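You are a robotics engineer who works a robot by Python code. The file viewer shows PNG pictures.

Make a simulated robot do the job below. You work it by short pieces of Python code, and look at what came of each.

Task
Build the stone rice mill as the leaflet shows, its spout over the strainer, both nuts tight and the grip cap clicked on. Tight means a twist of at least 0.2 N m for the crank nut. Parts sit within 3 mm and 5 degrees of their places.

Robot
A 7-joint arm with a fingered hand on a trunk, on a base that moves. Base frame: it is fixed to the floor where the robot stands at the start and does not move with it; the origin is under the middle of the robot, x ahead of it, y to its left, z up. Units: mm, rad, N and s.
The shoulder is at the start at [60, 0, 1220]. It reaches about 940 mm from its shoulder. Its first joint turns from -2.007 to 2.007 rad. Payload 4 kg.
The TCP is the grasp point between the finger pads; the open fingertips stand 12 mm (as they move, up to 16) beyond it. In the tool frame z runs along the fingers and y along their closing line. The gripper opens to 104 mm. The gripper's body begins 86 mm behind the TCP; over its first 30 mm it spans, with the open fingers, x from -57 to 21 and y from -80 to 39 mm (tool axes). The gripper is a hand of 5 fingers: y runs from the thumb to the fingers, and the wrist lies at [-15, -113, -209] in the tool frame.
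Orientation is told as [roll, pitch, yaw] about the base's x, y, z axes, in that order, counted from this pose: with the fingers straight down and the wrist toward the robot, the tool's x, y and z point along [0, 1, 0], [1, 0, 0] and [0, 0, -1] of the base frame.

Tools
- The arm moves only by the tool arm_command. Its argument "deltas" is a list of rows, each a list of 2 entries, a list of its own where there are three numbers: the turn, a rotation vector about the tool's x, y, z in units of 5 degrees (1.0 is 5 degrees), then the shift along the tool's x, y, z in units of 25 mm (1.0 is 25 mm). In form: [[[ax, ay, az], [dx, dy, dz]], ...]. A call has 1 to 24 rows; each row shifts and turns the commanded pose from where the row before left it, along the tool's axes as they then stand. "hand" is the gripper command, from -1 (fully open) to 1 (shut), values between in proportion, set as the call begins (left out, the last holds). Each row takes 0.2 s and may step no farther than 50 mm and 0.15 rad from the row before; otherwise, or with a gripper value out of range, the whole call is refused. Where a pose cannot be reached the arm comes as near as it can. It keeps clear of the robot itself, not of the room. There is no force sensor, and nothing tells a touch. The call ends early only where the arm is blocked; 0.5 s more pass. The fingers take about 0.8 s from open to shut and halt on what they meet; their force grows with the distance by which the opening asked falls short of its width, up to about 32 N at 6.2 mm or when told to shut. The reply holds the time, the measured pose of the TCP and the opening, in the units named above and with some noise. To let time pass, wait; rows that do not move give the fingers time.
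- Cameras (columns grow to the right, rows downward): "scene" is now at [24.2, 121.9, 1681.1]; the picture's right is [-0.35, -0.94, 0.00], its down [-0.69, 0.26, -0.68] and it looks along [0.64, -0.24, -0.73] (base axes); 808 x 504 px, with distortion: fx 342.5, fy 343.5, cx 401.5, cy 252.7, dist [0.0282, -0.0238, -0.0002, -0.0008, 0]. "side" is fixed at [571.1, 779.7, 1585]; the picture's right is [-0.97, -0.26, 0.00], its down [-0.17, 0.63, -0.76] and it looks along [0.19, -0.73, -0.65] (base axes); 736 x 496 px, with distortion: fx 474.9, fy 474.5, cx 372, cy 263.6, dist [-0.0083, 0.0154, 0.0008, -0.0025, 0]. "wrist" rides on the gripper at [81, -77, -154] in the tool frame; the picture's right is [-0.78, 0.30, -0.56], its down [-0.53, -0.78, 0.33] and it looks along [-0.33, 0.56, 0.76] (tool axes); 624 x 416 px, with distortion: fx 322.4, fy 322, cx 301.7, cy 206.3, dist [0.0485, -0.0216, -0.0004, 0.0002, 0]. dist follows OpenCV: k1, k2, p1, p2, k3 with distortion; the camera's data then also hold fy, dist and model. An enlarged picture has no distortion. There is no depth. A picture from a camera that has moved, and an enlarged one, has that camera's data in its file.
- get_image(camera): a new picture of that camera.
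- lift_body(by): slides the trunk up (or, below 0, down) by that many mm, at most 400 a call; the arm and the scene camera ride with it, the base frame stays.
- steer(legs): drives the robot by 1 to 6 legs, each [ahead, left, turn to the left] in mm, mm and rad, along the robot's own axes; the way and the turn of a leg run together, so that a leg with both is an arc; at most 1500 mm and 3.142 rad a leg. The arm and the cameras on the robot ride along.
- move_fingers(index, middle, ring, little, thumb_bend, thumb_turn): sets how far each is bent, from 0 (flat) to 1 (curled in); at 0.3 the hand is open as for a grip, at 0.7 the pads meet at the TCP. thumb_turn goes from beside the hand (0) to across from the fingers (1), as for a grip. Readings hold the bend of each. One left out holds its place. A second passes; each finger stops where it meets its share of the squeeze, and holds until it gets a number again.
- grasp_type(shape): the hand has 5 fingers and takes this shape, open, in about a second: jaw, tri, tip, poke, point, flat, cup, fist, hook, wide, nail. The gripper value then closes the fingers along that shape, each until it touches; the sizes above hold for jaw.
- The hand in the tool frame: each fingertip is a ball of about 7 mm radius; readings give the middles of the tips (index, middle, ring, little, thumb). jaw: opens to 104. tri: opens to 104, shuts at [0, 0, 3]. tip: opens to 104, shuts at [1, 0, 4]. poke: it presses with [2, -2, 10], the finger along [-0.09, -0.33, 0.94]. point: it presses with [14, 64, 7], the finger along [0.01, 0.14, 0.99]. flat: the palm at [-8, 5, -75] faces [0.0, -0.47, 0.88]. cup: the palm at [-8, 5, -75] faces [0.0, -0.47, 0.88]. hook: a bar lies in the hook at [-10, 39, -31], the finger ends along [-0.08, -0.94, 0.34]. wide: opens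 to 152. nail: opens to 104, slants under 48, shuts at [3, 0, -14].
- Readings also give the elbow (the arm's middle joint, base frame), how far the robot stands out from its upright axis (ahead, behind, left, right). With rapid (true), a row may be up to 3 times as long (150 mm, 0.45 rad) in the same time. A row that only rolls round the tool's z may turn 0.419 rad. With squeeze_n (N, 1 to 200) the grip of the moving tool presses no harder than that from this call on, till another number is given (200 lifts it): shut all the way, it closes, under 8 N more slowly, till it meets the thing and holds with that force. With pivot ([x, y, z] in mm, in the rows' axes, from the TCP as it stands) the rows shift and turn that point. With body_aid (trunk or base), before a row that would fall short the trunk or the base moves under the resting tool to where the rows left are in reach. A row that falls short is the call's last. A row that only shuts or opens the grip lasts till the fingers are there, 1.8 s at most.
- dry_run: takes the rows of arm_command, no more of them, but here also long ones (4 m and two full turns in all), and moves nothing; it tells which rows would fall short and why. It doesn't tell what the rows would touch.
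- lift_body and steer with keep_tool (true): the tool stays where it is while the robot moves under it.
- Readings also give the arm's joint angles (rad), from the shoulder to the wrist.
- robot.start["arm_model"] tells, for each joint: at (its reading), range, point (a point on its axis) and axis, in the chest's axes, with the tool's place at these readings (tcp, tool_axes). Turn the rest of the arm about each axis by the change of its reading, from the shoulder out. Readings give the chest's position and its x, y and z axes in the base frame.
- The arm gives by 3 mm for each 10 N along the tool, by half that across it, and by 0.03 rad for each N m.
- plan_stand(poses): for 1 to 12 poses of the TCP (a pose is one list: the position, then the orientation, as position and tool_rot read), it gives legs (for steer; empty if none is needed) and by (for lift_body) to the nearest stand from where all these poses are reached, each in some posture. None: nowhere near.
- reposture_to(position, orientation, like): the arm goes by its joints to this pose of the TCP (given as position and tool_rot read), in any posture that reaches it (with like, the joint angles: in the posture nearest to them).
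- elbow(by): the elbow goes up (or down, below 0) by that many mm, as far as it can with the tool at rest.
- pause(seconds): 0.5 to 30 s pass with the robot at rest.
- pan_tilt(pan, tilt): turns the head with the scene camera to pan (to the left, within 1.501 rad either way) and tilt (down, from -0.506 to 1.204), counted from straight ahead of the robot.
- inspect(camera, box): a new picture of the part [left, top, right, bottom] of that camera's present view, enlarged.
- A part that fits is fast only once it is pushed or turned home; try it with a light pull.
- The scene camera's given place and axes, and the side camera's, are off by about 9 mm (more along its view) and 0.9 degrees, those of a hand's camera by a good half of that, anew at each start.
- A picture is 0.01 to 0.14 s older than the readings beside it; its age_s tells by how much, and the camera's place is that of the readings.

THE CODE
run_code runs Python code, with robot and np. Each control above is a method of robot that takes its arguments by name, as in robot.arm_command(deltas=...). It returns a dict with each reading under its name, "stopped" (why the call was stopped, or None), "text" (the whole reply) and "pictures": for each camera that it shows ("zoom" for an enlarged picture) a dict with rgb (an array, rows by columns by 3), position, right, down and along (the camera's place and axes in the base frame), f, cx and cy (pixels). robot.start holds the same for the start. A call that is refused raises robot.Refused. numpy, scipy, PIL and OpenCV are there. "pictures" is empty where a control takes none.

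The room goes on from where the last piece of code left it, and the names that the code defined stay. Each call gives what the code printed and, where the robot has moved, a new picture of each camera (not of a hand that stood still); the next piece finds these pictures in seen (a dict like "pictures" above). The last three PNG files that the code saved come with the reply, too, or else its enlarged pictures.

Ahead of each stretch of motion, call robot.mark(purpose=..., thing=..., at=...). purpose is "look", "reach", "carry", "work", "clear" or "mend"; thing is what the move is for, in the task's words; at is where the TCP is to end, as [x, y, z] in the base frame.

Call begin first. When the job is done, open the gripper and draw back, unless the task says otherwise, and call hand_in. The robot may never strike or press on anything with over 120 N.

Request:
begin()

```text
The code runs in /workdir/runs/start0.
time: 0.0
position: [430.6, -210.4, 1118.8]
tool_rot: [-0.001, 0.0, 0.0]
gripper_width: 103.5
shape: jaw
bend: [0.3, 0.3, 0.3, 0.3, 0.3, 0.97]
fingertips: [[6.5, 58.7, 3.6], [-11.0, 58.4, 4.0], [-27.7, 58.7, 0.0], [-42.6, 56.9, -19.4], [0.1, -58.7, 2.4]]
joint angles: [0.721, 0.229, -0.002, 2.07, 0.934, 0.518, -1.477]
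elbow: [120.9, -49.3, 1560.5]
trunk travel left (down, up): [-800.0, 190.0]
robot x, y, heading: [-1.8, 3.0, 0.0]
stands out: [506.0, 276.0, 276.0, 276.0]
chest position: [0.3, 1.1, 1219.3]
chest axes: [[1.0, 0.0, -0.0008], [0.0, 1.0, 0.0], [0.0008, 0.0, 1.0]]
head pan, tilt: [-0.358, 0.82]
at 0 s; pictures: scene, wrist, side
```

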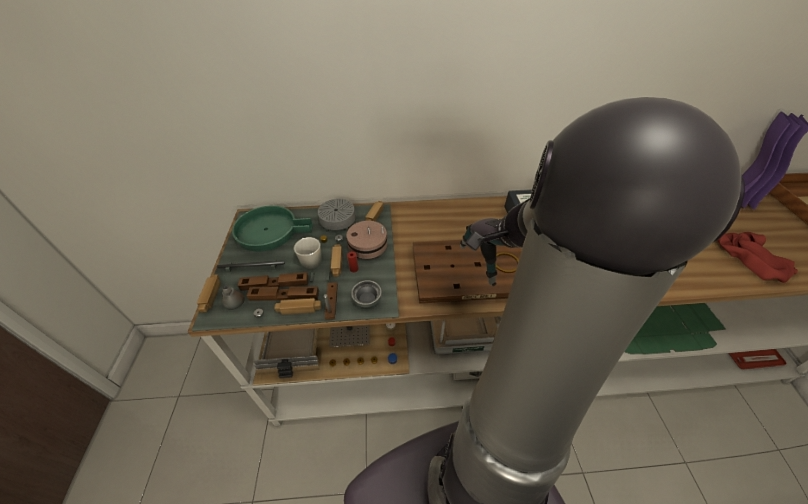

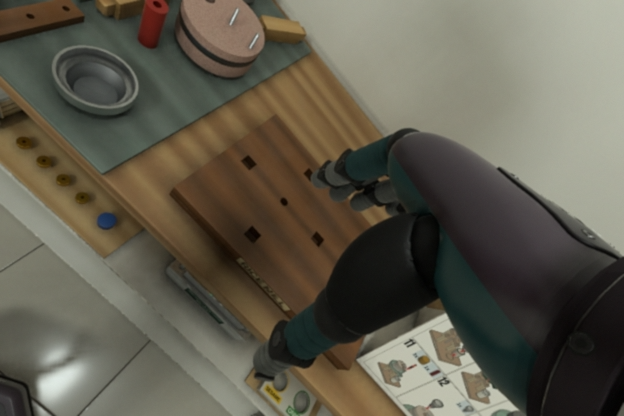

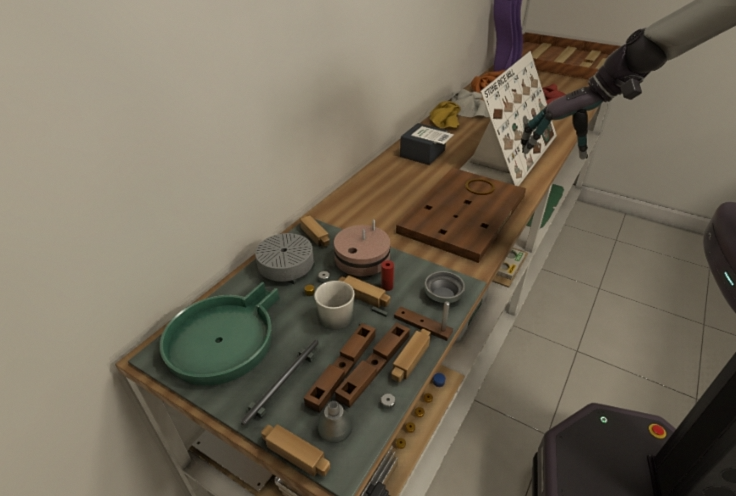

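```python
import os, json
print(os.getcwd())
for k,v in robot.start.items():
    if k not in('pictures','text'): print(k, v)
for k,v in robot.start['pictures'].items():
    print(k, {a:(b if a!='rgb' else b.shape) for a,b in v.items()})
r=robot.inspect(camera='side', box=[460,40,590,200])
print({a:(b if a!='rgb' else b.shape) for a,b in r['pictures']['zoom'].items()})
r=robot.inspect(camera='scene', box=[190,190,410,340])
r=robot.inspect(camera='side', box=[130,200,490,490])
```

```text
/workdir/runs/start0
stopped None
time 0.0
position [430.6, -210.4, 1118.8]
tool_rot [-0.001, 0.0, 0.0]
gripper_width 103.5
shape jaw
bend [0.3, 0.3, 0.3, 0.3, 0.3, 0.97]
fingertips [[6.5, 58.7, 3.6], [-11.0, 58.4, 4.0], [-27.7, 58.7, 0.0], [-42.6, 56.9, -19.4], [0.1, -58.7, 2.4]]
joint angles [0.721, 0.229, -0.002, 2.07, 0.934, 0.518, -1.477]
elbow [120.9, -49.3, 1560.5]
trunk travel left (down, up) [-800.0, 190.0]
robot x, y, heading [-1.8, 3.0, 0.0]
stands out [506.0, 276.0, 276.0, 276.0]
chest position [0.3, 1.1, 1219.3]
chest axes [[1.0, 0.0, -0.0008], [0.0, 1.0, 0.0], [0.0008, 0.0, 1.0]]
head pan, tilt [-0.358, 0.82]
arm_model {'at': [0.72047, 0.22916, -0.00122, 2.06996, 0.93393, 0.51854, -1.47725], 'range': [[-1.95477, 1.95477], [-0.31416, 2.70526], [-2.56563, 2.56563], [0.03491, 2.6529], [-2.86234, 2.86234], [-2.00713, 2.00713], [-3.00197, 3.00197]], 'point': [[59.1, 0.0, -99.8], [59.0, 0.0, 0.2], [76.8, -15.7, 102.4], [118.5, -52.4, 341.1], [181.3, -107.7, 266.6], [314.7, -225.0, 108.3], [356.9, -225.0, 52.4]], 'axis': [[0.0008, 0.0, -1.0], [0.6597, 0.7515, 0.0005], [0.1699, -0.1498, 0.974], [0.6607, 0.7507, 0.0002], [0.5607, -0.4932, -0.6651], [0.7942, 0.093, 0.6005], [0.6031, 0.0004, -0.7977]], 'slides': [False, False, False, False, False, False, False], 'tcp': [428.5, -209.9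, -100.8], 'tool_axes': [[0.0001, 1.0, 0.0005], [1.0, -0.0001, 0.0016], [0.0016, 0.0005, -1.0]]}
scene {'position': array([  24.2,  121.9, 1681.1]), 'right': array([-3.503e-01, -9.366e-01,  3.000e-04]), 'down': array([-0.6859,  0.2563, -0.6811]), 'along': array([ 0.6379, -0.2388, -0.7322]), 'f': 342.5, 'cx': 401.5, 'cy': 252.7, 'fy': 343.5, 'dist': array([ 0.0282, -0.0238, -0.0002, -0.0008,  0.    ]), 'model': 'radial', 'age_s': 0.047, 'rgb': (504, 808, 3)}
wrist {'position': array([ 353.1, -129.4, 1273.4]), 'right': array([ 0.2957, -0.7763,  0.5566]), 'down': array([-0.7771, -0.5345, -0.3325]), 'along': array([ 0.5556, -0.3342, -0.7612]), 'f': 322.4, 'cx': 301.7, 'cy': 206.3, 'fy': 322.0, 'dist': array([ 0.0485, -0.0216, -0.0004,  0.0002,  0.    ]), 'model': 'radial', 'age_s': 0.043, 'rgb': (416, 624, 3)}
side {'position': array([ 571.1,  779.7, 1585. ]), 'right': array([-0.9667, -0.256 ,  0.    ]), 'down': array([-0.1674,  0.6321, -0.7566]), 'along': array([ 0.1937, -0.7313, -0.6539]), 'f': 474.9, 'cx': 372.0, 'cy': 263.6, 'fy': 474.5, 'dist': array([-0.0083,  0.0154,  0.0008, -0.0025,  0.    ]), 'model': 'radial', 'age_s': 0.06, 'rgb': (496, 736, 3)}
{'position': array([ 571.1,  779.7, 1585. ]), 'right': array([-0.9667, -0.256 ,  0.    ]), 'down': array([-0.1674,  0.6321, -0.7566]), 'along': array([ 0.1937, -0.7313, -0.6539]), 'f': 1472.6, 'cx': -108.9, 'cy': 696.9, 'age_s': 0.06, 'rgb': (499, 736, 3)}
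at 0 s; pictures: 002_zoom.png, 003_zoom.png, 004_zoom.png
```

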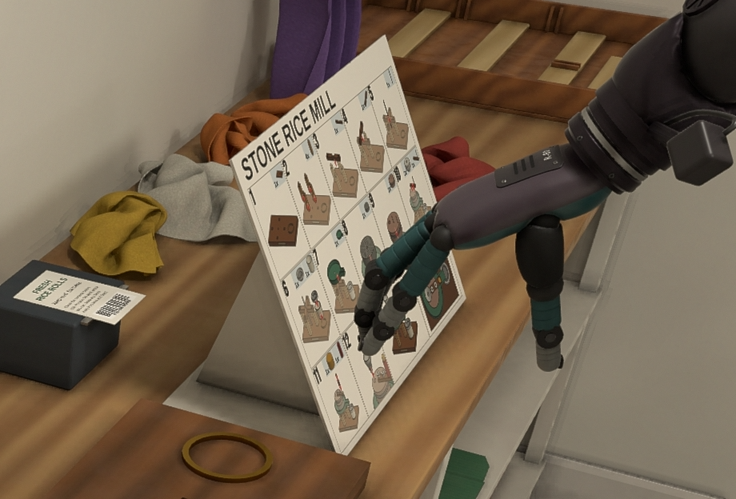

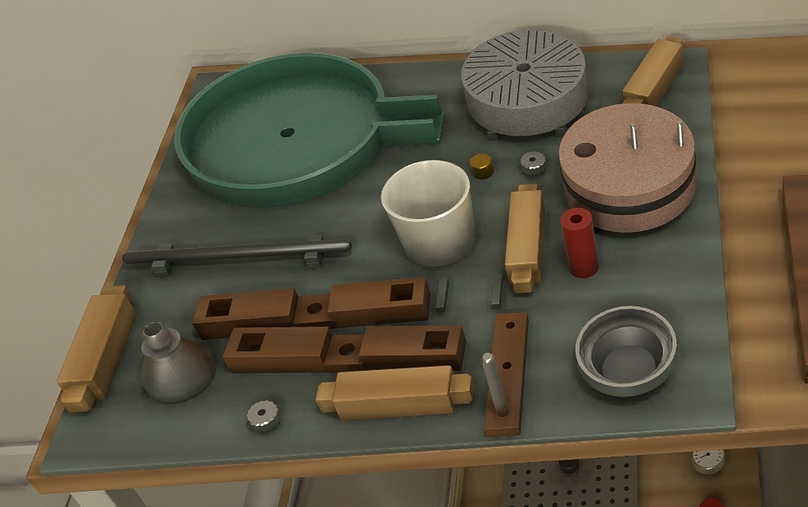

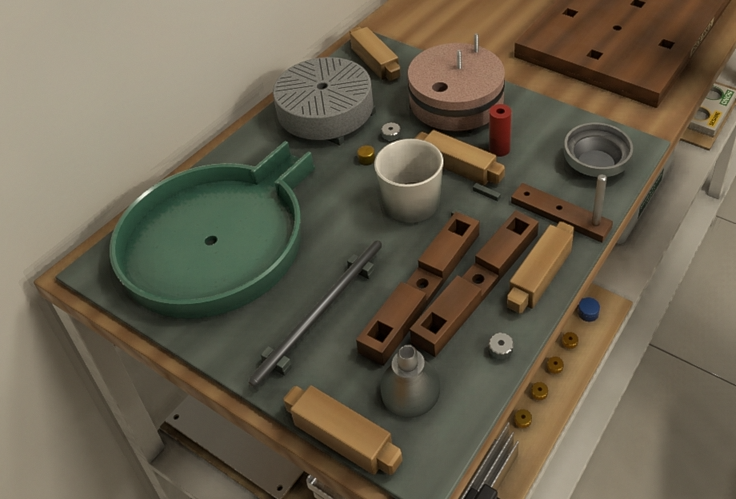

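```python
r=robot.inspect(camera='side', box=[470,45,570,125])
r=robot.inspect(camera='side', box=[480,105,580,190])
r=robot.inspect(camera='wrist', box=[340,300,530,416])
```

```text
at 0 s; pictures: 005_zoom.png, 006_zoom.png, 007_zoom.png
```

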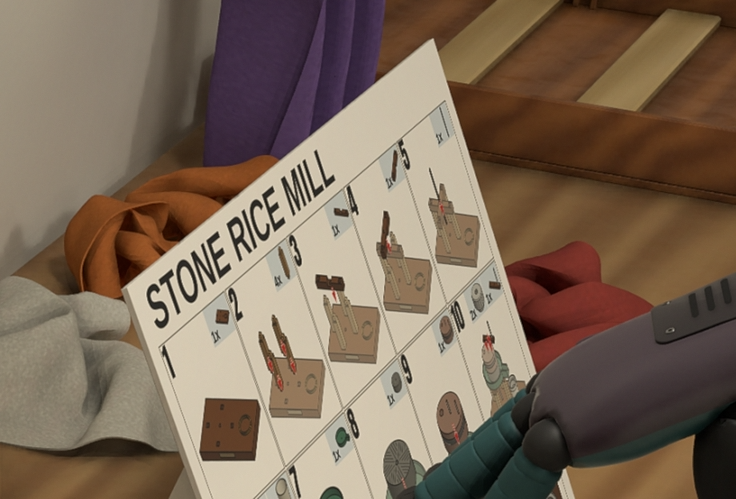

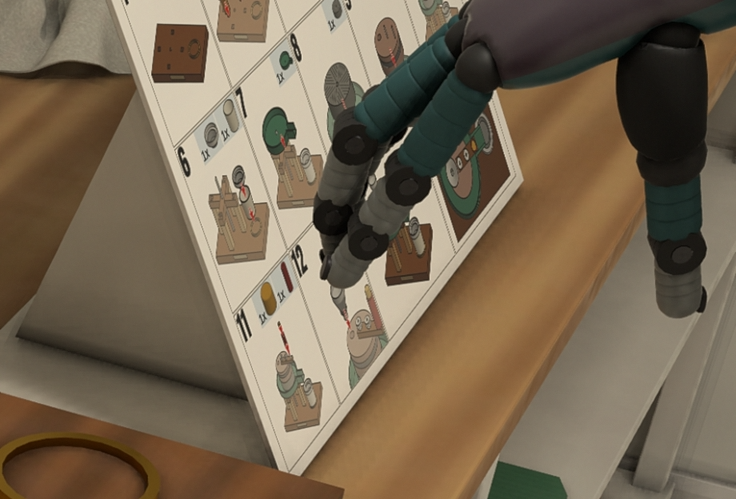

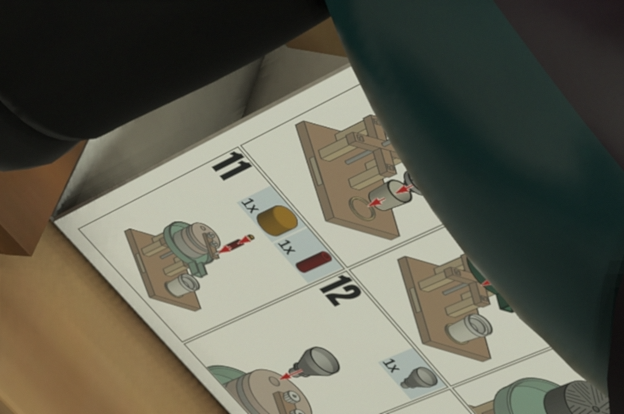

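```python
lib = r'''
import numpy as np, cv2, pickle
from PIL import Image, ImageDraw
from scipy.spatial.transform import Rotation as Rot
from scipy.optimize import least_squares
np.set_printoptions(precision=2, suppress=True, linewidth=160)
PICS = globals().get('PICS', {})
def camR(p):
    R=np.array([p['right'],p['down'],p['along']],float)
    u,s,vt=np.linalg.svd(R); return u@vt
def Kd(p):
    K=np.array([[p['f'],0,p['cx']],[0,p.get('fy',p['f']),p['cy']],[0,0,1.]])
    return K,np.array(p.get('dist',np.zeros(5)),float)
def proj(p,X):
    X=np.atleast_2d(np.array(X,float)); Y=(X-p['position'])@camR(p).T
    K,d=Kd(p); x=Y[:,0]/Y[:,2]; y=Y[:,1]/Y[:,2]; r2=x*x+y*y
    k=1+d[0]*r2+d[1]*r2*r2+d[4]*r2**3
    xd=x*k+2*d[2]*x*y+d[3]*(r2+2*x*x); yd=y*k+d[2]*(r2+2*y*y)+2*d[3]*x*y
    return np.stack([K[0,0]*xd+K[0,2],K[1,1]*yd+K[1,2]],1)
def ray(p,uv):
    K,d=Kd(p); uv=np.array(uv,float).reshape(-1,1,2)
    n=cv2.undistortPoints(uv,K,d).reshape(-1,2)
    D=np.c_[n,np.ones(len(n))]@camR(p)
    return D/np.linalg.norm(D,axis=1,keepdims=True)
def onz(p,uv,z):
    D=ray(p,uv); t=(z-p['position'][2])/D[:,2]
    return (p['position']+D*t[:,None]).squeeze()
def tri(*obs):
    A=np.zeros((3,3)); b=np.zeros(3)
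    for p,uv in obs:
        d=ray(p,uv)[0]; M=np.eye(3)-np.outer(d,d); A+=M; b+=M@p['position']
    X=np.linalg.solve(A,b)
    e=[np.linalg.norm(np.cross(X-p['position'],ray(p,uv)[0])) for p,uv in obs]
    return X,np.round(e,1)
def save(name,img):
    Image.fromarray(np.ascontiguousarray(img).astype(np.uint8)).save(name if name.endswith('.png') else name+'.png')
'''
open('lib.py','w').write(lib); exec(lib)
def zoom(cam,box,name=None):
    r=robot.inspect(camera=cam,box=[int(b) for b in box]); p=dict(r['pictures']['zoom']); p['cam']=cam
    p['tcp']=r.get('position'); p['rot']=r.get('tool_rot')
    if name: PICS[name]=p
    return p
r=robot.inspect(camera='scene', box=[190,190,325,274])
print(r.keys()); print(r['text'])
print({a:(b if a!='rgb' else b.shape) for a,b in r['pictures']['zoom'].items()})
r=robot.inspect(camera='scene', box=[280,250,415,334])
print({a:(b if a!='rgb' else b.shape) for a,b in r['pictures']['zoom'].items()})
r=robot.inspect(camera='scene', box=[280,190,415,274])
```

```text
dict_keys(['stopped', 'text', '6.06 times; it has an f, cx and cy of its own', 'pictures'])
6.06 times; it has an f, cx and cy of its own
{'position': array([  24.2,  121.9, 1681.1]), 'right': array([-0.35, -0.94,  0.  ]), 'down': array([-0.69,  0.26, -0.68]), 'along': array([ 0.64, -0.24, -0.73]), 'f': 2074.2, 'cx': 1269.8, 'cy': 377.8, 'age_s': 0.047, 'rgb': (507, 808, 3)}
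{'position': array([  24.2,  121.9, 1681.1]), 'right': array([-0.35, -0.94,  0.  ]), 'down': array([-0.69,  0.26, -0.68]), 'along': array([ 0.64, -0.24, -0.73]), 'f': 2057.0, 'cx': 726.7, 'cy': 18.3, 'age_s': 0.047, 'rgb': (507, 808, 3)}
at 0 s; pictures: 008_zoom.png, 009_zoom.png, 010_zoom.png
```

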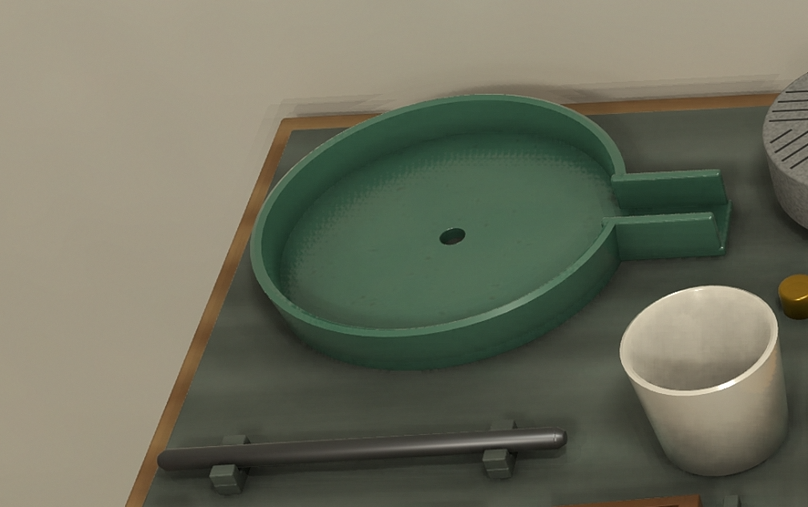

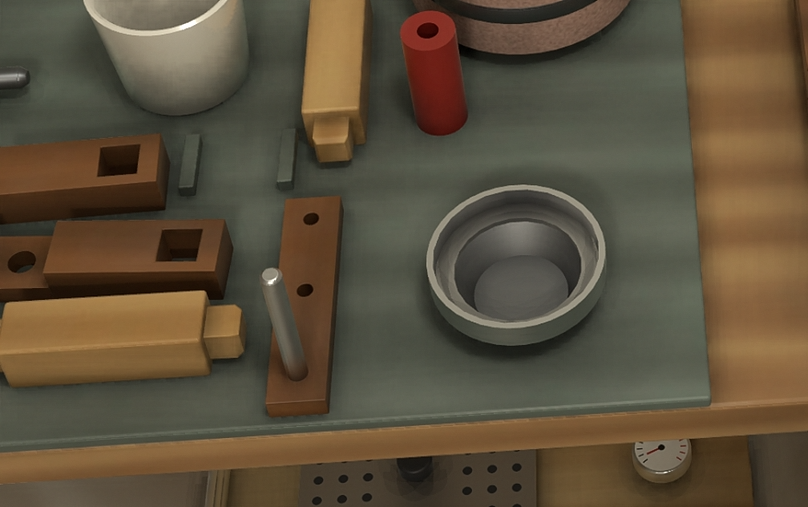

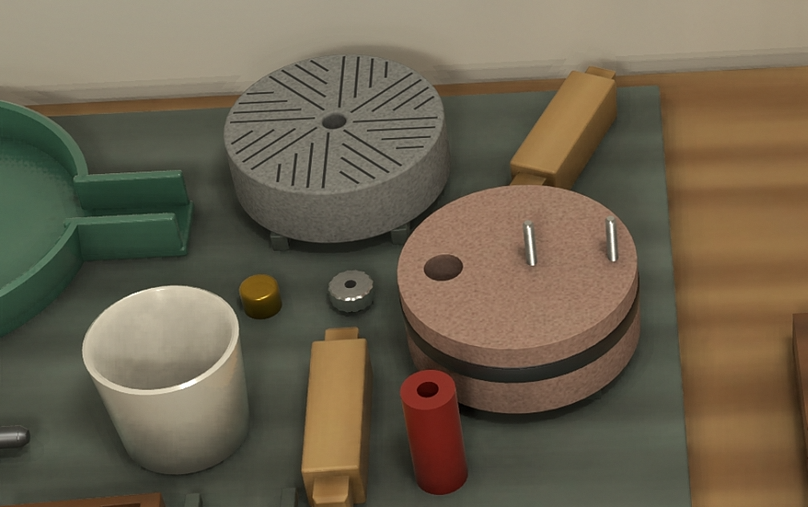

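```python
lib2 = r'''
def zoom(cam,box,name=None):
    r=robot.inspect(camera=cam,box=[int(b) for b in box]); p=dict(r['pictures']['zoom']); p['cam']=cam
    if name: PICS[name]=p
    return p
SZ={'scene':(808,504),'side':(736,496),'wrist':(624,416)}
def mosaic(cam,box,name,k=6.0):
    W,H=SZ[cam]; w=W/k; h=H/k
    nx=max(1,int(np.ceil((box[2]-box[0]-w)/(w*0.88)))+1); ny=max(1,int(np.ceil((box[3]-box[1]-h)/(h*0.88)))+1)
    xs=np.linspace(box[0],max(box[0],box[2]-w),nx); ys=np.linspace(box[1],max(box[1],box[3]-h),ny)
    zs=[]
    for y in ys:
        for x in xs:
            x=min(max(x,0),W-w); y=min(max(y,0),H-h)
            zs.append(zoom(cam,[round(x),round(y),round(x+w),round(y+h)]))
    f=float(np.median([z['f'] for z in zs]))
    lo=np.array([1e9,1e9]); hi=-lo
    for z in zs:
        hh,ww=z['rgb'].shape[:2]
        lo=np.minimum(lo,np.array([-z['cx'],-z['cy']])/z['f']*f); hi=np.maximum(hi,np.array([ww-1-z['cx'],hh-1-z['cy']])/z['f']*f)
    cx,cy=-np.floor(lo); Wm,Hm=(np.ceil(hi)-np.floor(lo)).astype(int)+1
    acc=np.zeros((Hm,Wm,3),np.float32); wt=np.zeros((Hm,Wm),np.float32)
    for z in zs:
        s=f/z['f']; M=np.array([[s,0,cx-s*z['cx']],[0,s,cy-s*z['cy']]])
        hh,ww=z['rgb'].shape[:2]
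        m=np.outer(np.minimum(np.arange(hh),np.arange(hh)[::-1]).clip(0,25),np.minimum(np.arange(ww),np.arange(ww)[::-1]).clip(0,25)).astype(np.float32)+1e-3
        a=cv2.warpAffine(z['rgb'].astype(np.float32),M,(int(Wm),int(Hm)),flags=cv2.INTER_CUBIC,borderMode=cv2.BORDER_REPLICATE); mm=cv2.warpAffine(m,M,(int(Wm),int(Hm)))
        acc+=a*mm[...,None]; wt+=mm
    img=(acc/np.maximum(wt,1e-9)[...,None]).clip(0,255).astype(np.uint8)
    p={kk:zs[0][kk] for kk in('position','right','down','along')}; p.update(f=f,cx=cx,cy=cy,rgb=img,cam=cam)
    PICS[name]=p; return p
def crop(p,box,name,scale=1.0,grid=50,pts=None,lines=None,gain=1.0):
    x0,y0,x1,y1=[int(round(b)) for b in box]
    M=np.array([[scale,0,-x0*scale],[0,scale,-y0*scale]],float)
    im=cv2.warpAffine(p['rgb'],M,(int((x1-x0)*scale),int((y1-y0)*scale)),flags=cv2.INTER_CUBIC if scale>=1 else cv2.INTER_AREA)
    if gain!=1.0: im=(255*(im/255.)**(1/gain)).astype(np.uint8)
    im=np.ascontiguousarray(im)
    if grid:
        for x in range((x0//grid+1)*grid,x1,grid):
            u=int(round((x-x0)*scale)); cv2.line(im,(u,0),(u,8),(255,255,0),1); cv2.putText(im,str(x),(u-14,20),0,0.36,(255,255,0),1,cv2.LINE_AA)
            for y in range((y0//grid+1)*grid,y1,grid):
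                v=int(round((y-y0)*scale)); cv2.circle(im,(u,v),1,(0,255,255),-1)
        for y in range((y0//grid+1)*grid,y1,grid):
            v=int(round((y-y0)*scale)); cv2.line(im,(0,v),(8,v),(255,255,0),1); cv2.putText(im,str(y),(10,v+4),0,0.36,(255,255,0),1,cv2.LINE_AA)
    if pts is not None:
        for q in np.atleast_2d(pts):
            u,v=(q[0]-x0)*scale,(q[1]-y0)*scale
            if abs(u)<1e4 and abs(v)<1e4: cv2.drawMarker(im,(int(round(u)),int(round(v))),(255,0,255),cv2.MARKER_CROSS,9,1)
    if lines is not None:
        for i,L in enumerate(lines):
            col=(255,0,255)
            if isinstance(L,tuple): L,col=L
            Q=((np.array(L)-[x0,y0])*scale*16).clip(-1e6,1e6).astype(np.int32); cv2.polylines(im,[Q],False,col,1,cv2.LINE_AA,4)
    if name: save(name,im)
    return im
def rectify(p,O,U,V,nu,nv,res):
    uu,vv=np.meshgrid(np.arange(int(nu*res))/res,np.arange(int(nv*res))/res)
    X=np.array(O,float)+uu[...,None]*np.array(U,float)+vv[...,None]*np.array(V,float)
    q=proj(p,X.reshape(-1,3)).reshape(*uu.shape,2).astype(np.float32)
    return cv2.remap(p['rgb'],q[...,0],q[...,1],cv2.INTER_CUBIC)
'''
open('lib2.py','w').write(lib2); exec(lib2)
A=mosaic('scene',[185,185,545,340],'sceneA'); B=mosaic('side',[110,150,540,496],'sideA'); Lf=mosaic('side',[470,45,570,190],'leafA')
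print(A['rgb'].shape,B['rgb'].shape,A['f'],B['f'])
crop(A,[0,0,1400,950],'a1',1.0,100); crop(A,[1100,100,2200,850],'a2',1.0,100); crop(B,[0,0,B['rgb'].shape[1],B['rgb'].shape[0]],'b1',0.55,200)
```

```text
(939, 2162, 3) (2081, 2576, 3) 2070.2 2843.25
at 0 s; pictures: a1.png, a2.png, b1.png
```

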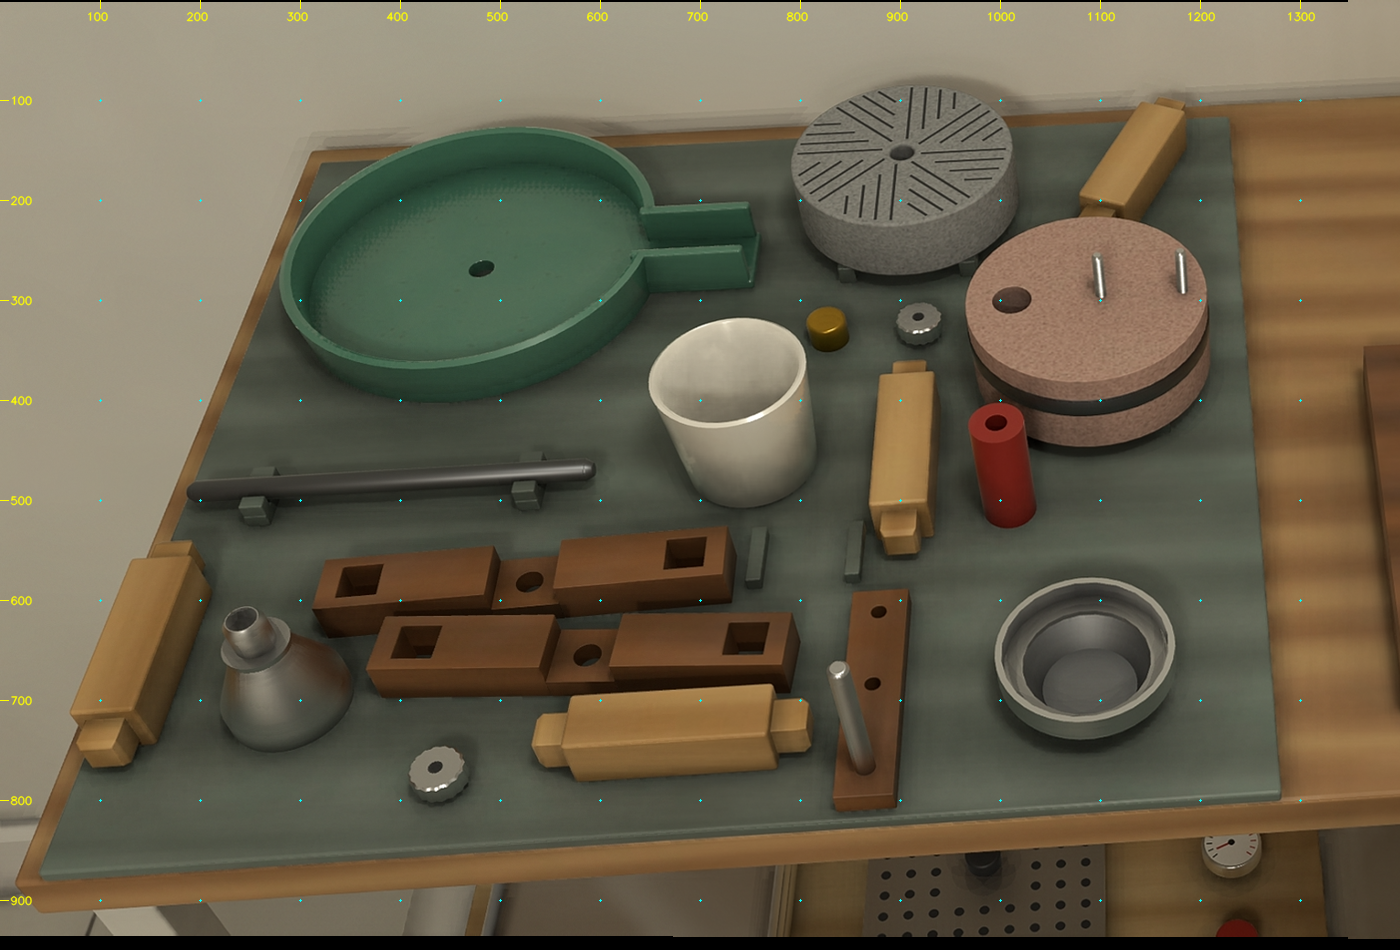

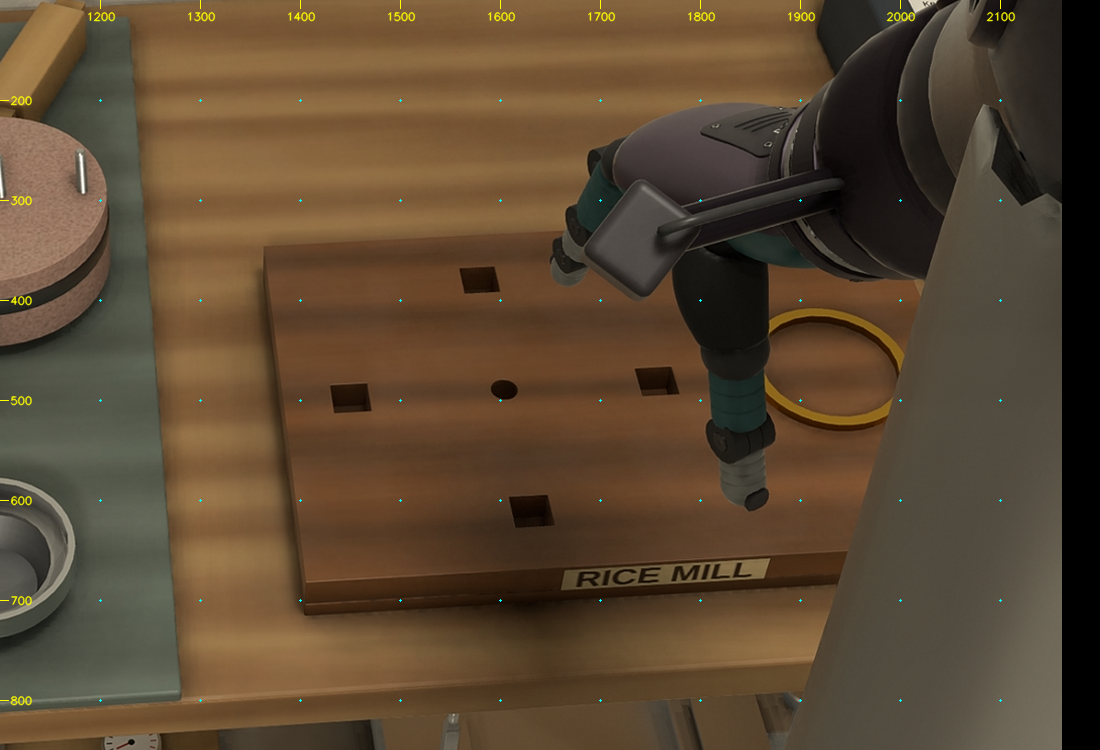

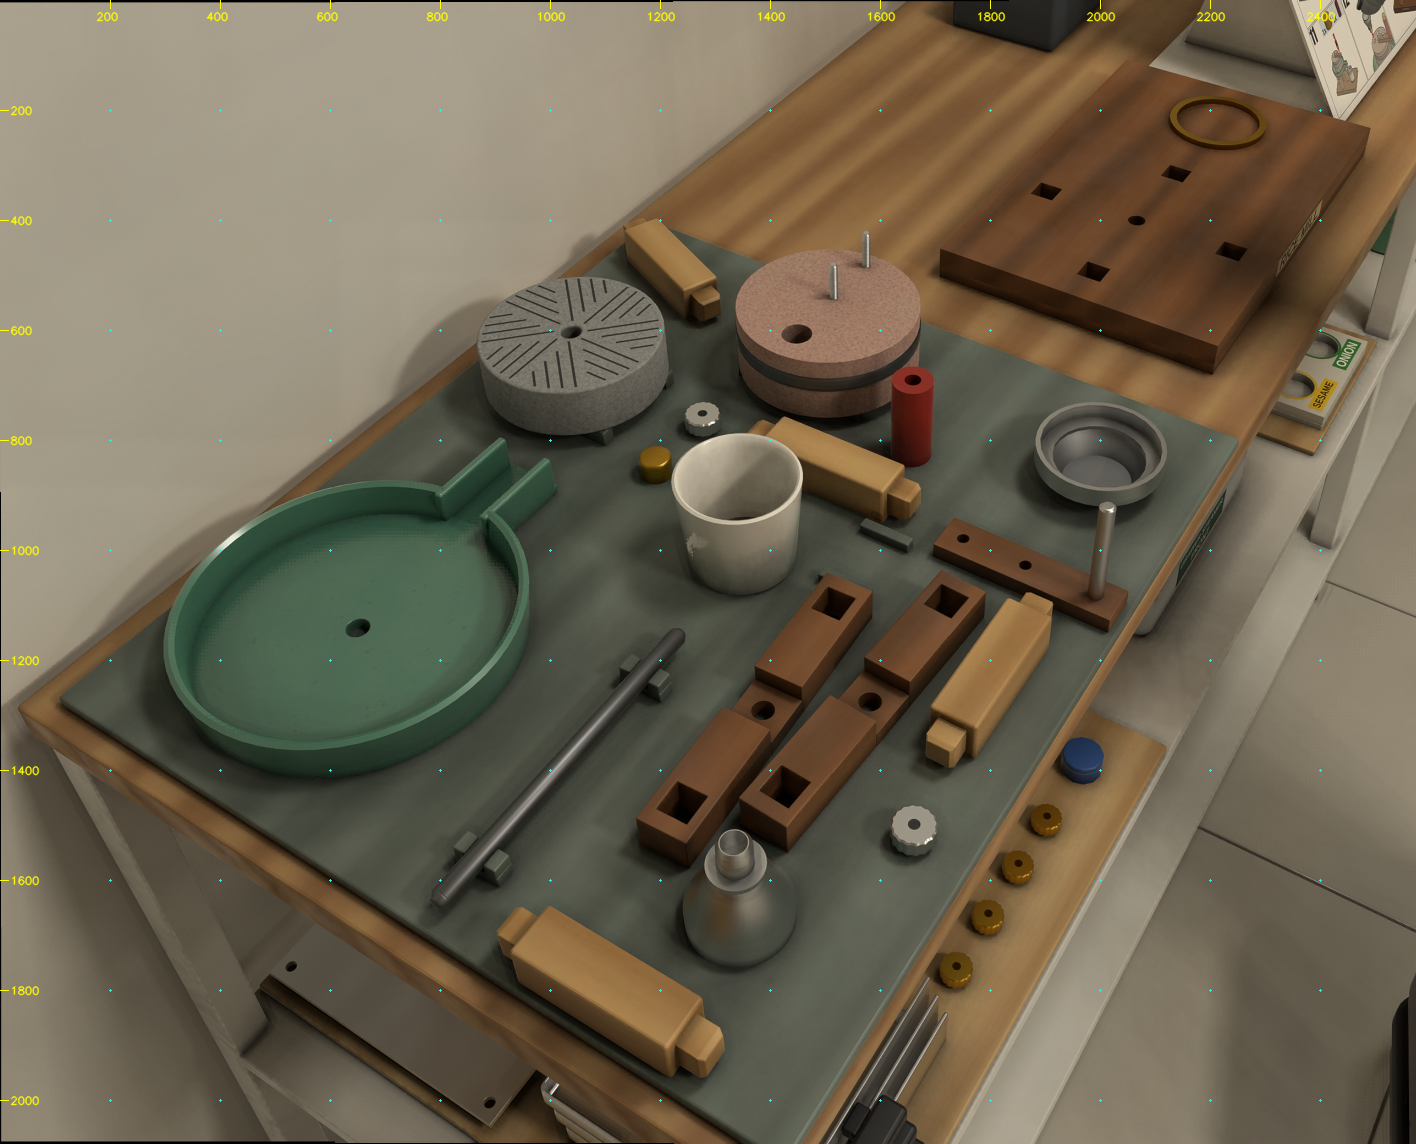

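```python
Wm=mosaic('wrist',[0,0,400,416],'wristA',k=4.0)
print(Wm['rgb'].shape,Wm['f'])
crop(Wm,[0,0,Wm['rgb'].shape[1],Wm['rgb'].shape[0]],'w1',0.8,100)
crop(B,[1650,50,2560,750],'b2',1.4,100)
crop(Lf,[0,0,Lf['rgb'].shape[1],Lf['rgb'].shape[0]],'l1',1.2,100)
```

```text
(1652, 1590, 3) 1295.8
at 0 s; pictures: w1.png, b2.png, l1.png
```

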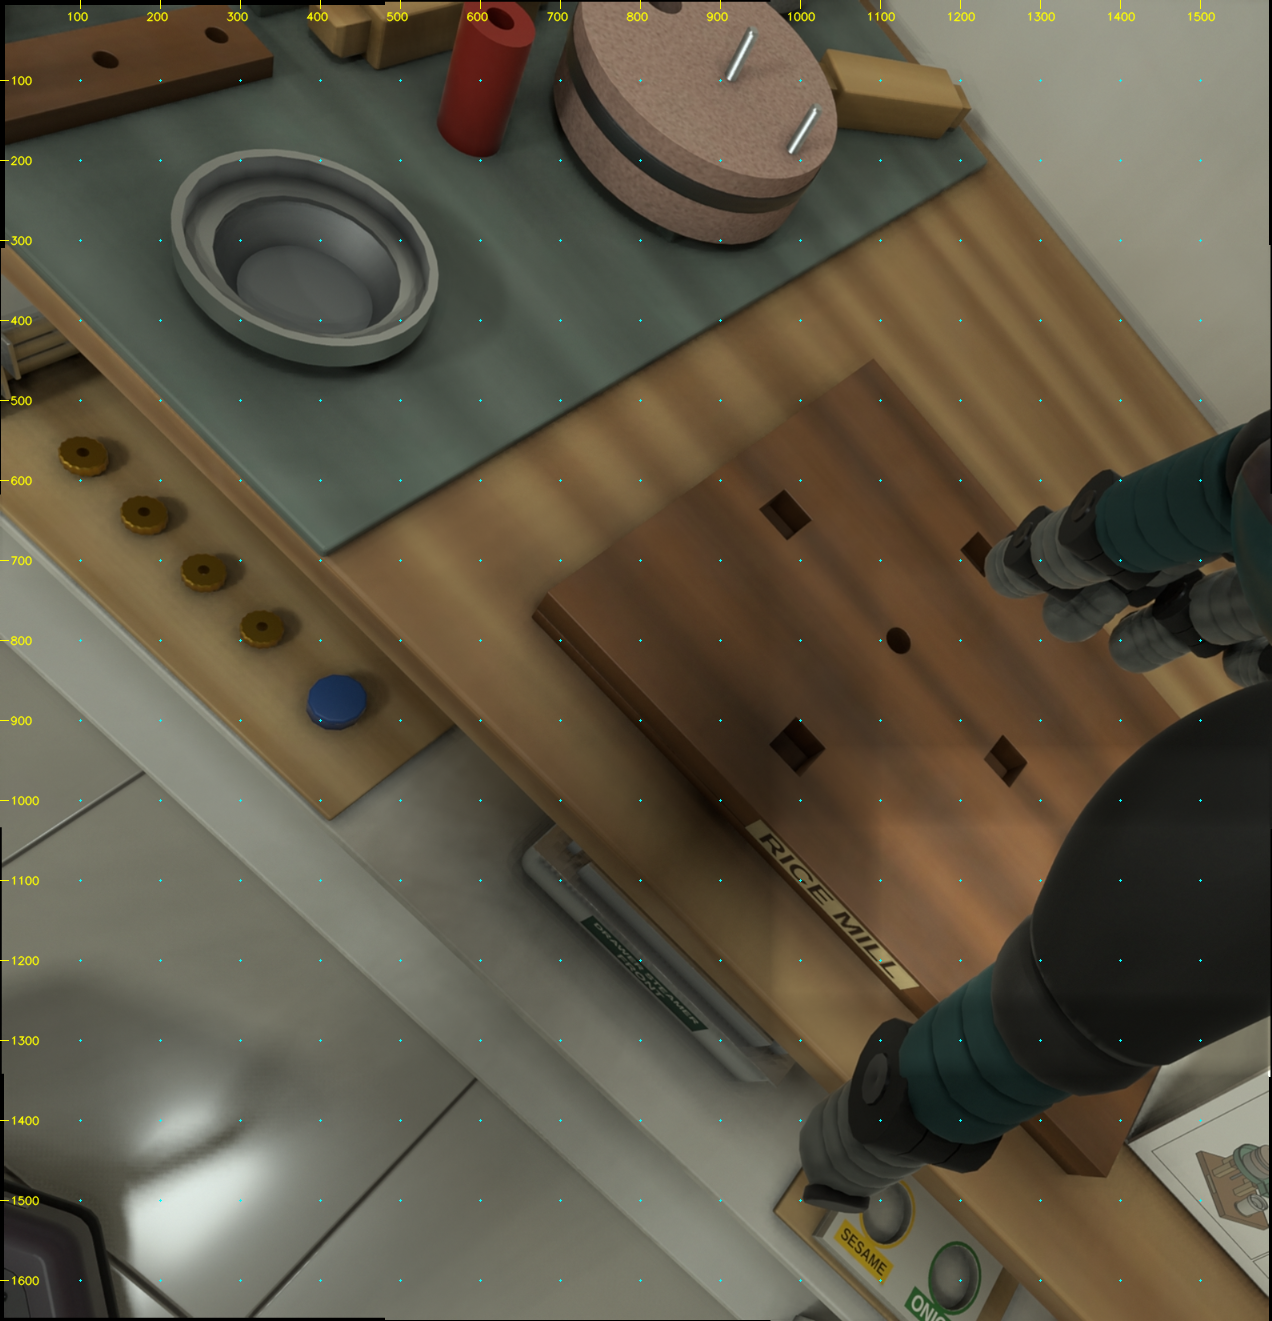

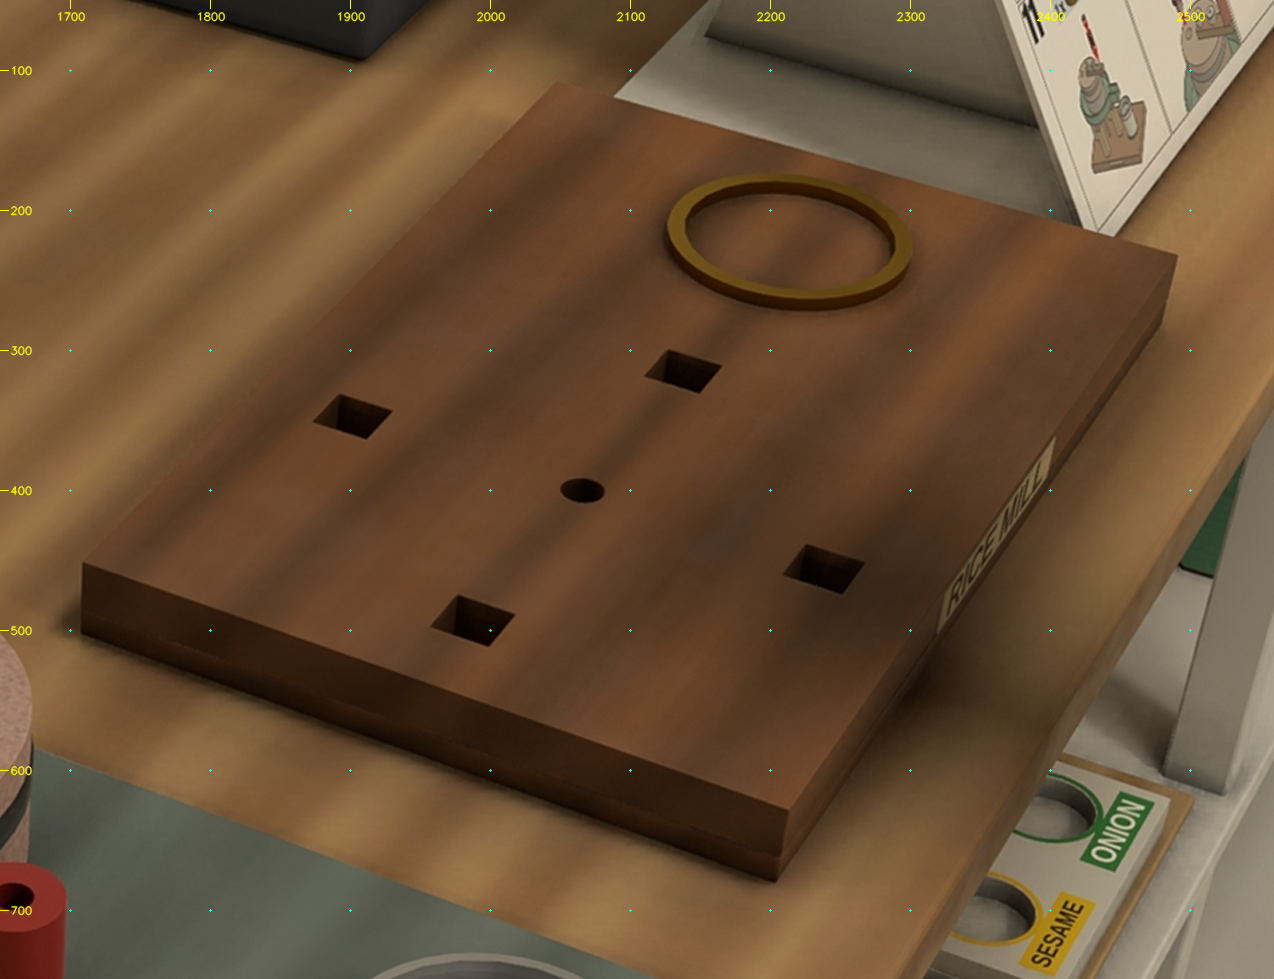

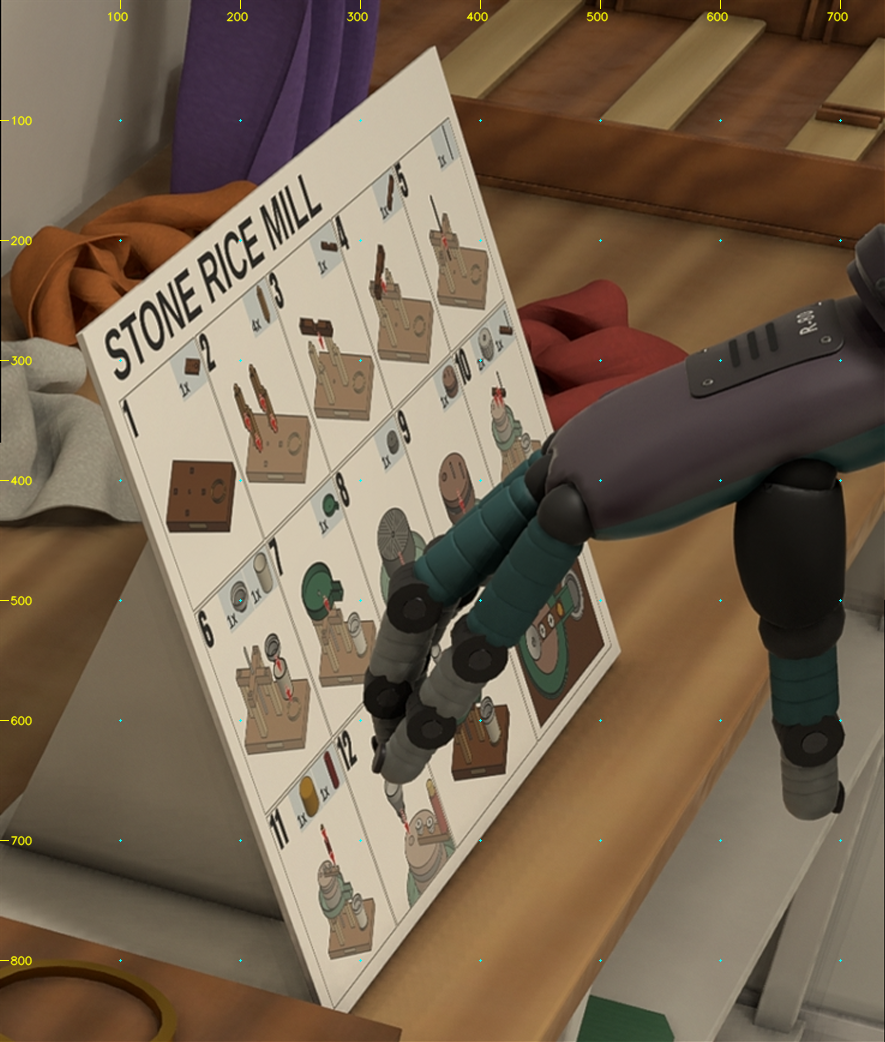

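```python
def blob(p,uv,rad=18,dark=True):
    x,y=int(round(uv[0])),int(round(uv[1])); g=p['rgb'][y-rad:y+rad+1,x-rad:x+rad+1].astype(float).mean(2)
    if not dark: g=255-g
    bg=np.median(np.r_[g[0],g[-1],g[:,0],g[:,-1]]); fg=np.percentile(g,5); m=(g<(bg*0.62+fg*0.38)).astype(np.uint8)
    n,l=cv2.connectedComponents(m); ids=l[rad-3:rad+4,rad-3:rad+4]; ids=ids[ids>0]
    if len(ids)==0: return np.array(uv,float)
    mm=(l==np.bincount(ids).argmax()).astype(np.uint8); c=cv2.findContours(mm,cv2.RETR_EXTERNAL,cv2.CHAIN_APPROX_NONE)[0][0]
    h=cv2.convexHull(c); M=cv2.moments(h); return np.array([x-rad+M['m10']/M['m00'],y-rad+M['m01']/M['m00']])
b1=lambda u,v:(u/0.55,v/0.55); b2=lambda u,v:(1650+u/1.4,50+v/1.4); w1=lambda u,v:(u/0.8,v/0.8)
OBS={
'bFL':{'sceneA':(1364,346),'sideA':b2(83,562),'wristA':w1(873,359)},
'bNL':{'sceneA':(1404,682),'sideA':b2(790,810),'wristA':w1(549,594)},
'bNLb':{'sceneA':(1405,714),'sideA':b2(776,882),'wristA':w1(532,617)},
'bNR':{'sideA':b2(1178,255),'wristA':w1(1106,1177)},
'hC':{'sceneA':blob(A,(1604,489.5),22),'sideA':blob(B,b2(582,490),24),'wristA':blob(Wm,w1(898,640),26)},
'mL':{'sceneA':(1450.5,498),'sideA':b2(472.7,620.7),'wristA':w1(785.3,514.5)},
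'mF':{'sceneA':(1579.3,380.3),'sideA':b2(353,416.3)},
'mR':{'sceneA':(1756.8,480.5),'sideA':b2(683.3,371),'wristA':w1(1005.5,761)},
'mN':{'sceneA':(1631.3,611.5),'sideA':b2(824,569),'wristA':w1(797.5,746)},
'cr1':{'sceneA':blob(A,(878,612),14),'sideA':blob(B,b1(963,538),18),'wristA':blob(Wm,w1(216,35),24)},
'cr2':{'sceneA':blob(A,(872,684),14),'sideA':blob(B,b1(1025,565),18),'wristA':blob(Wm,w1(105,60),26)},
'grip':{'sceneA':blob(A,(996,422),16),'sideA':blob(B,b1(912,379),20),'wristA':blob(Wm,w1(500,19),22)},
'nutA':{'sceneA':blob(A,(918,316),9),'sideA':blob(B,b1(702,413),14)},
'nutB':{'sceneA':blob(A,(435,767),12),'sideA':blob(B,b1(914,824),17)},
'basin':{'sceneA':(481.5,268.5),'sideA':b1(357.5,627.5)},
'lstone':{'sceneA':(902,152),'sideA':b1(571,332)},
'feed':{'sceneA':(1012,299.5),'sideA':b1(796.5,333.5)},
'bm1':{'sceneA':(529.5,581.5),'sideA':b1(762.5,710)},
'bm2':{'sceneA':(587.5,655.5),'sideA':b1(870,701.5)},
'matNR':{'sceneA':(1280,792),'sideA':b1(1238,438),'wristA':w1(326,552)},
'matFR':{'sceneA':(1228,117),'wristA':w1(986,160)},
'tabFL':{'sceneA':(312,151),'sideA':b1(19,708)},
'pin':{'sceneA':(839,668),'sideA':b1(1107,507)},
}
for k,o in OBS.items():
    X,e=tri(*[(PICS[n],uv) for n,uv in o.items()]); print(k,X,e,{n:np.round(uv,1) for n,uv in o.items()})
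```

```text
bFL [ 768.19 -194.24  868.98] [ 3.3  7.4 10. ] {'sceneA': array([1364,  346]), 'sideA': array([1709.3,  451.4]), 'wristA': array([1091.2,  448.8])}
bNL [ 549.89 -127.64  867.73] [2.  6.9 7.6] {'sceneA': array([1404,  682]), 'sideA': array([2214.3,  628.6]), 'wristA': array([686.2, 742.5])}
bNLb [ 549.9  -128.11  840.61] [3.  7.  7.9] {'sceneA': array([1405,  714]), 'sideA': array([2204.3,  680. ]), 'wristA': array([665. , 771.2])}
bNR [ 447.6  -472.14  860.84] [7.2 7.2] {'sideA': array([2491.4,  232.1]), 'wristA': array([1382.5, 1471.2])}
hC [ 626.29 -271.71  867.97] [2.  7.6 8.7] {'sceneA': array([1603.9,  489.3]), 'sideA': array([2066. ,  400.2]), 'wristA': array([1122.5,  800.4])}
mL [ 649.26 -194.46  868.43] [2.8 7.3 9. ] {'sceneA': array([1450.5,  498. ]), 'sideA': array([1987.6,  493.4]), 'wristA': array([981.6, 643.1])}
mF [ 699.78 -294.87  863.49] [2.9 2.9] {'sceneA': array([1579.3,  380.3]), 'sideA': array([1902.1,  347.4])}
mR [ 603.27 -349.55  867.18] [1.  8.  8.3] {'sceneA': array([1756.8,  480.5]), 'sideA': array([2138.1,  315. ]), 'wristA': array([1256.9,  951.2])}
mN [ 550.12 -249.07  866.77] [1.8 7.3 7.8] {'sceneA': array([1631.3,  611.5]), 'sideA': array([2238.6,  456.4]), 'wristA': array([996.9, 932.5])}
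cr1 [687.85  99.09 862.01] [4.7 6.2 9.6] {'sceneA': array([878.5, 611.6]), 'sideA': array([1750.5,  978.5]), 'wristA': array([270. ,  43.6])}
cr2 [645.83 111.82 862.09] [4.7 6.1 9.3] {'sceneA': array([872.2, 683.4]), 'sideA': array([1863.3, 1026.8]), 'wristA': array([131.2,  74.5])}
grip [740.5   18.37 916.64] [4.3 6.5 9.8] {'sceneA': array([995.7, 422.5]), 'sideA': array([1659. ,  690.2]), 'wristA': array([624.6,  22.8])}
nutA [884.15  29.76 857.12] [0.9 0.9] {'sceneA': array([917.8, 316.3]), 'sideA': array([1276.3,  750.6])}
nutB [666.66 311.72 858.85] [1.5 1.5] {'sceneA': array([434.8, 766.8]), 'sideA': array([1661.3, 1497.8])}
basin [1025.63  258.78  846.97] [0.5 0.5] {'sceneA': array([481.5, 268.5]), 'sideA': array([ 650. , 1140.9])}
lstone [985.28  10.2  892.79] [0.8 0.8] {'sceneA': array([902, 152]), 'sideA': array([1038.2,  603.6])}
feed [828.04 -15.05 905.19] [1.5 1.5] {'sceneA': array([1012. ,  299.5]), 'sideA': array([1448.2,  606.4])}
bm1 [768.12 258.3  854.31] [1.1 1.1] {'sceneA': array([529.5, 581.5]), 'sideA': array([1386.4, 1290.9])}
bm2 [710.12 236.93 854.94] [1.4 1.4] {'sceneA': array([587.5, 655.5]), 'sideA': array([1581.8, 1275.5])}
matNR [526.13 -54.21 847.59] [3.3 5.9 7.5] {'sceneA': array([1280,  792]), 'sideA': array([2250.9,  796.4]), 'wristA': array([407.5, 690. ])}
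matFR [ 975.42 -192.75  877.64] [7. 7.] {'sceneA': array([1228,  117]), 'wristA': array([1232.5,  200. ])}
tabFL [1201.77  352.47  826.59] [1.2 1.2] {'sceneA': array([312, 151]), 'sideA': array([  34.5, 1287.3])}
pin [597.9  123.49 933.29] [2.5 2.5] {'sceneA': array([839, 668]), 'sideA': array([2012.7,  921.8])}
at 0 s; pictures: none, as the robot has not moved
```

```python
lib3=r'''
R0=np.array([[0,1,0],[1,0,0],[0,0,-1.]]).T
def toolR(rpy): return Rot.from_euler('xyz',rpy).as_matrix()@R0
def rpyOf(R): return Rot.from_matrix(R@R0.T).as_euler('xyz')
'''
open('lib3.py','w').write(lib3); exec(lib3)
S=robot.start; P0=np.array(S['position']); Rt=toolR(S['tool_rot'])
tips=P0+np.array(S['fingertips'])@Rt.T
ims=[]
for p in (A,Lf,Wm):
    q=proj(p,tips); print(q)
    row=[]
    for i in (0,4):
        d=np.linalg.norm(tips[i]-p['position']); rp=7/d*p['f']; h=int(rp*4); sc=450/(2*h)
        im=crop(p,[q[i,0]-h,q[i,1]-h,q[i,0]+h,q[i,1]+h],None,sc,20 if h<100 else 50,pts=q,gain=1.3); row.append(cv2.resize(im,(450,450)))
    ims.append(np.vstack(row))
save('tips',np.hstack(ims))
```

```text
[[1669.84  365.22]
 [1710.89  354.97]
 [1750.73  336.24]
 [1796.14  293.32]
 [1845.08  586.71]]
[[339.84 601.46]
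 [341.27 580.88]
 [343.51 550.43]
 [360.62 483.8 ]
 [684.56 629.84]]
[[1252.92  740.37]
 [1327.2   797.89]
 [1411.88  839.63]
 [1551.86  857.79]
 [1036.94 1486.12]]
at 0 s; pictures: tips.png
```

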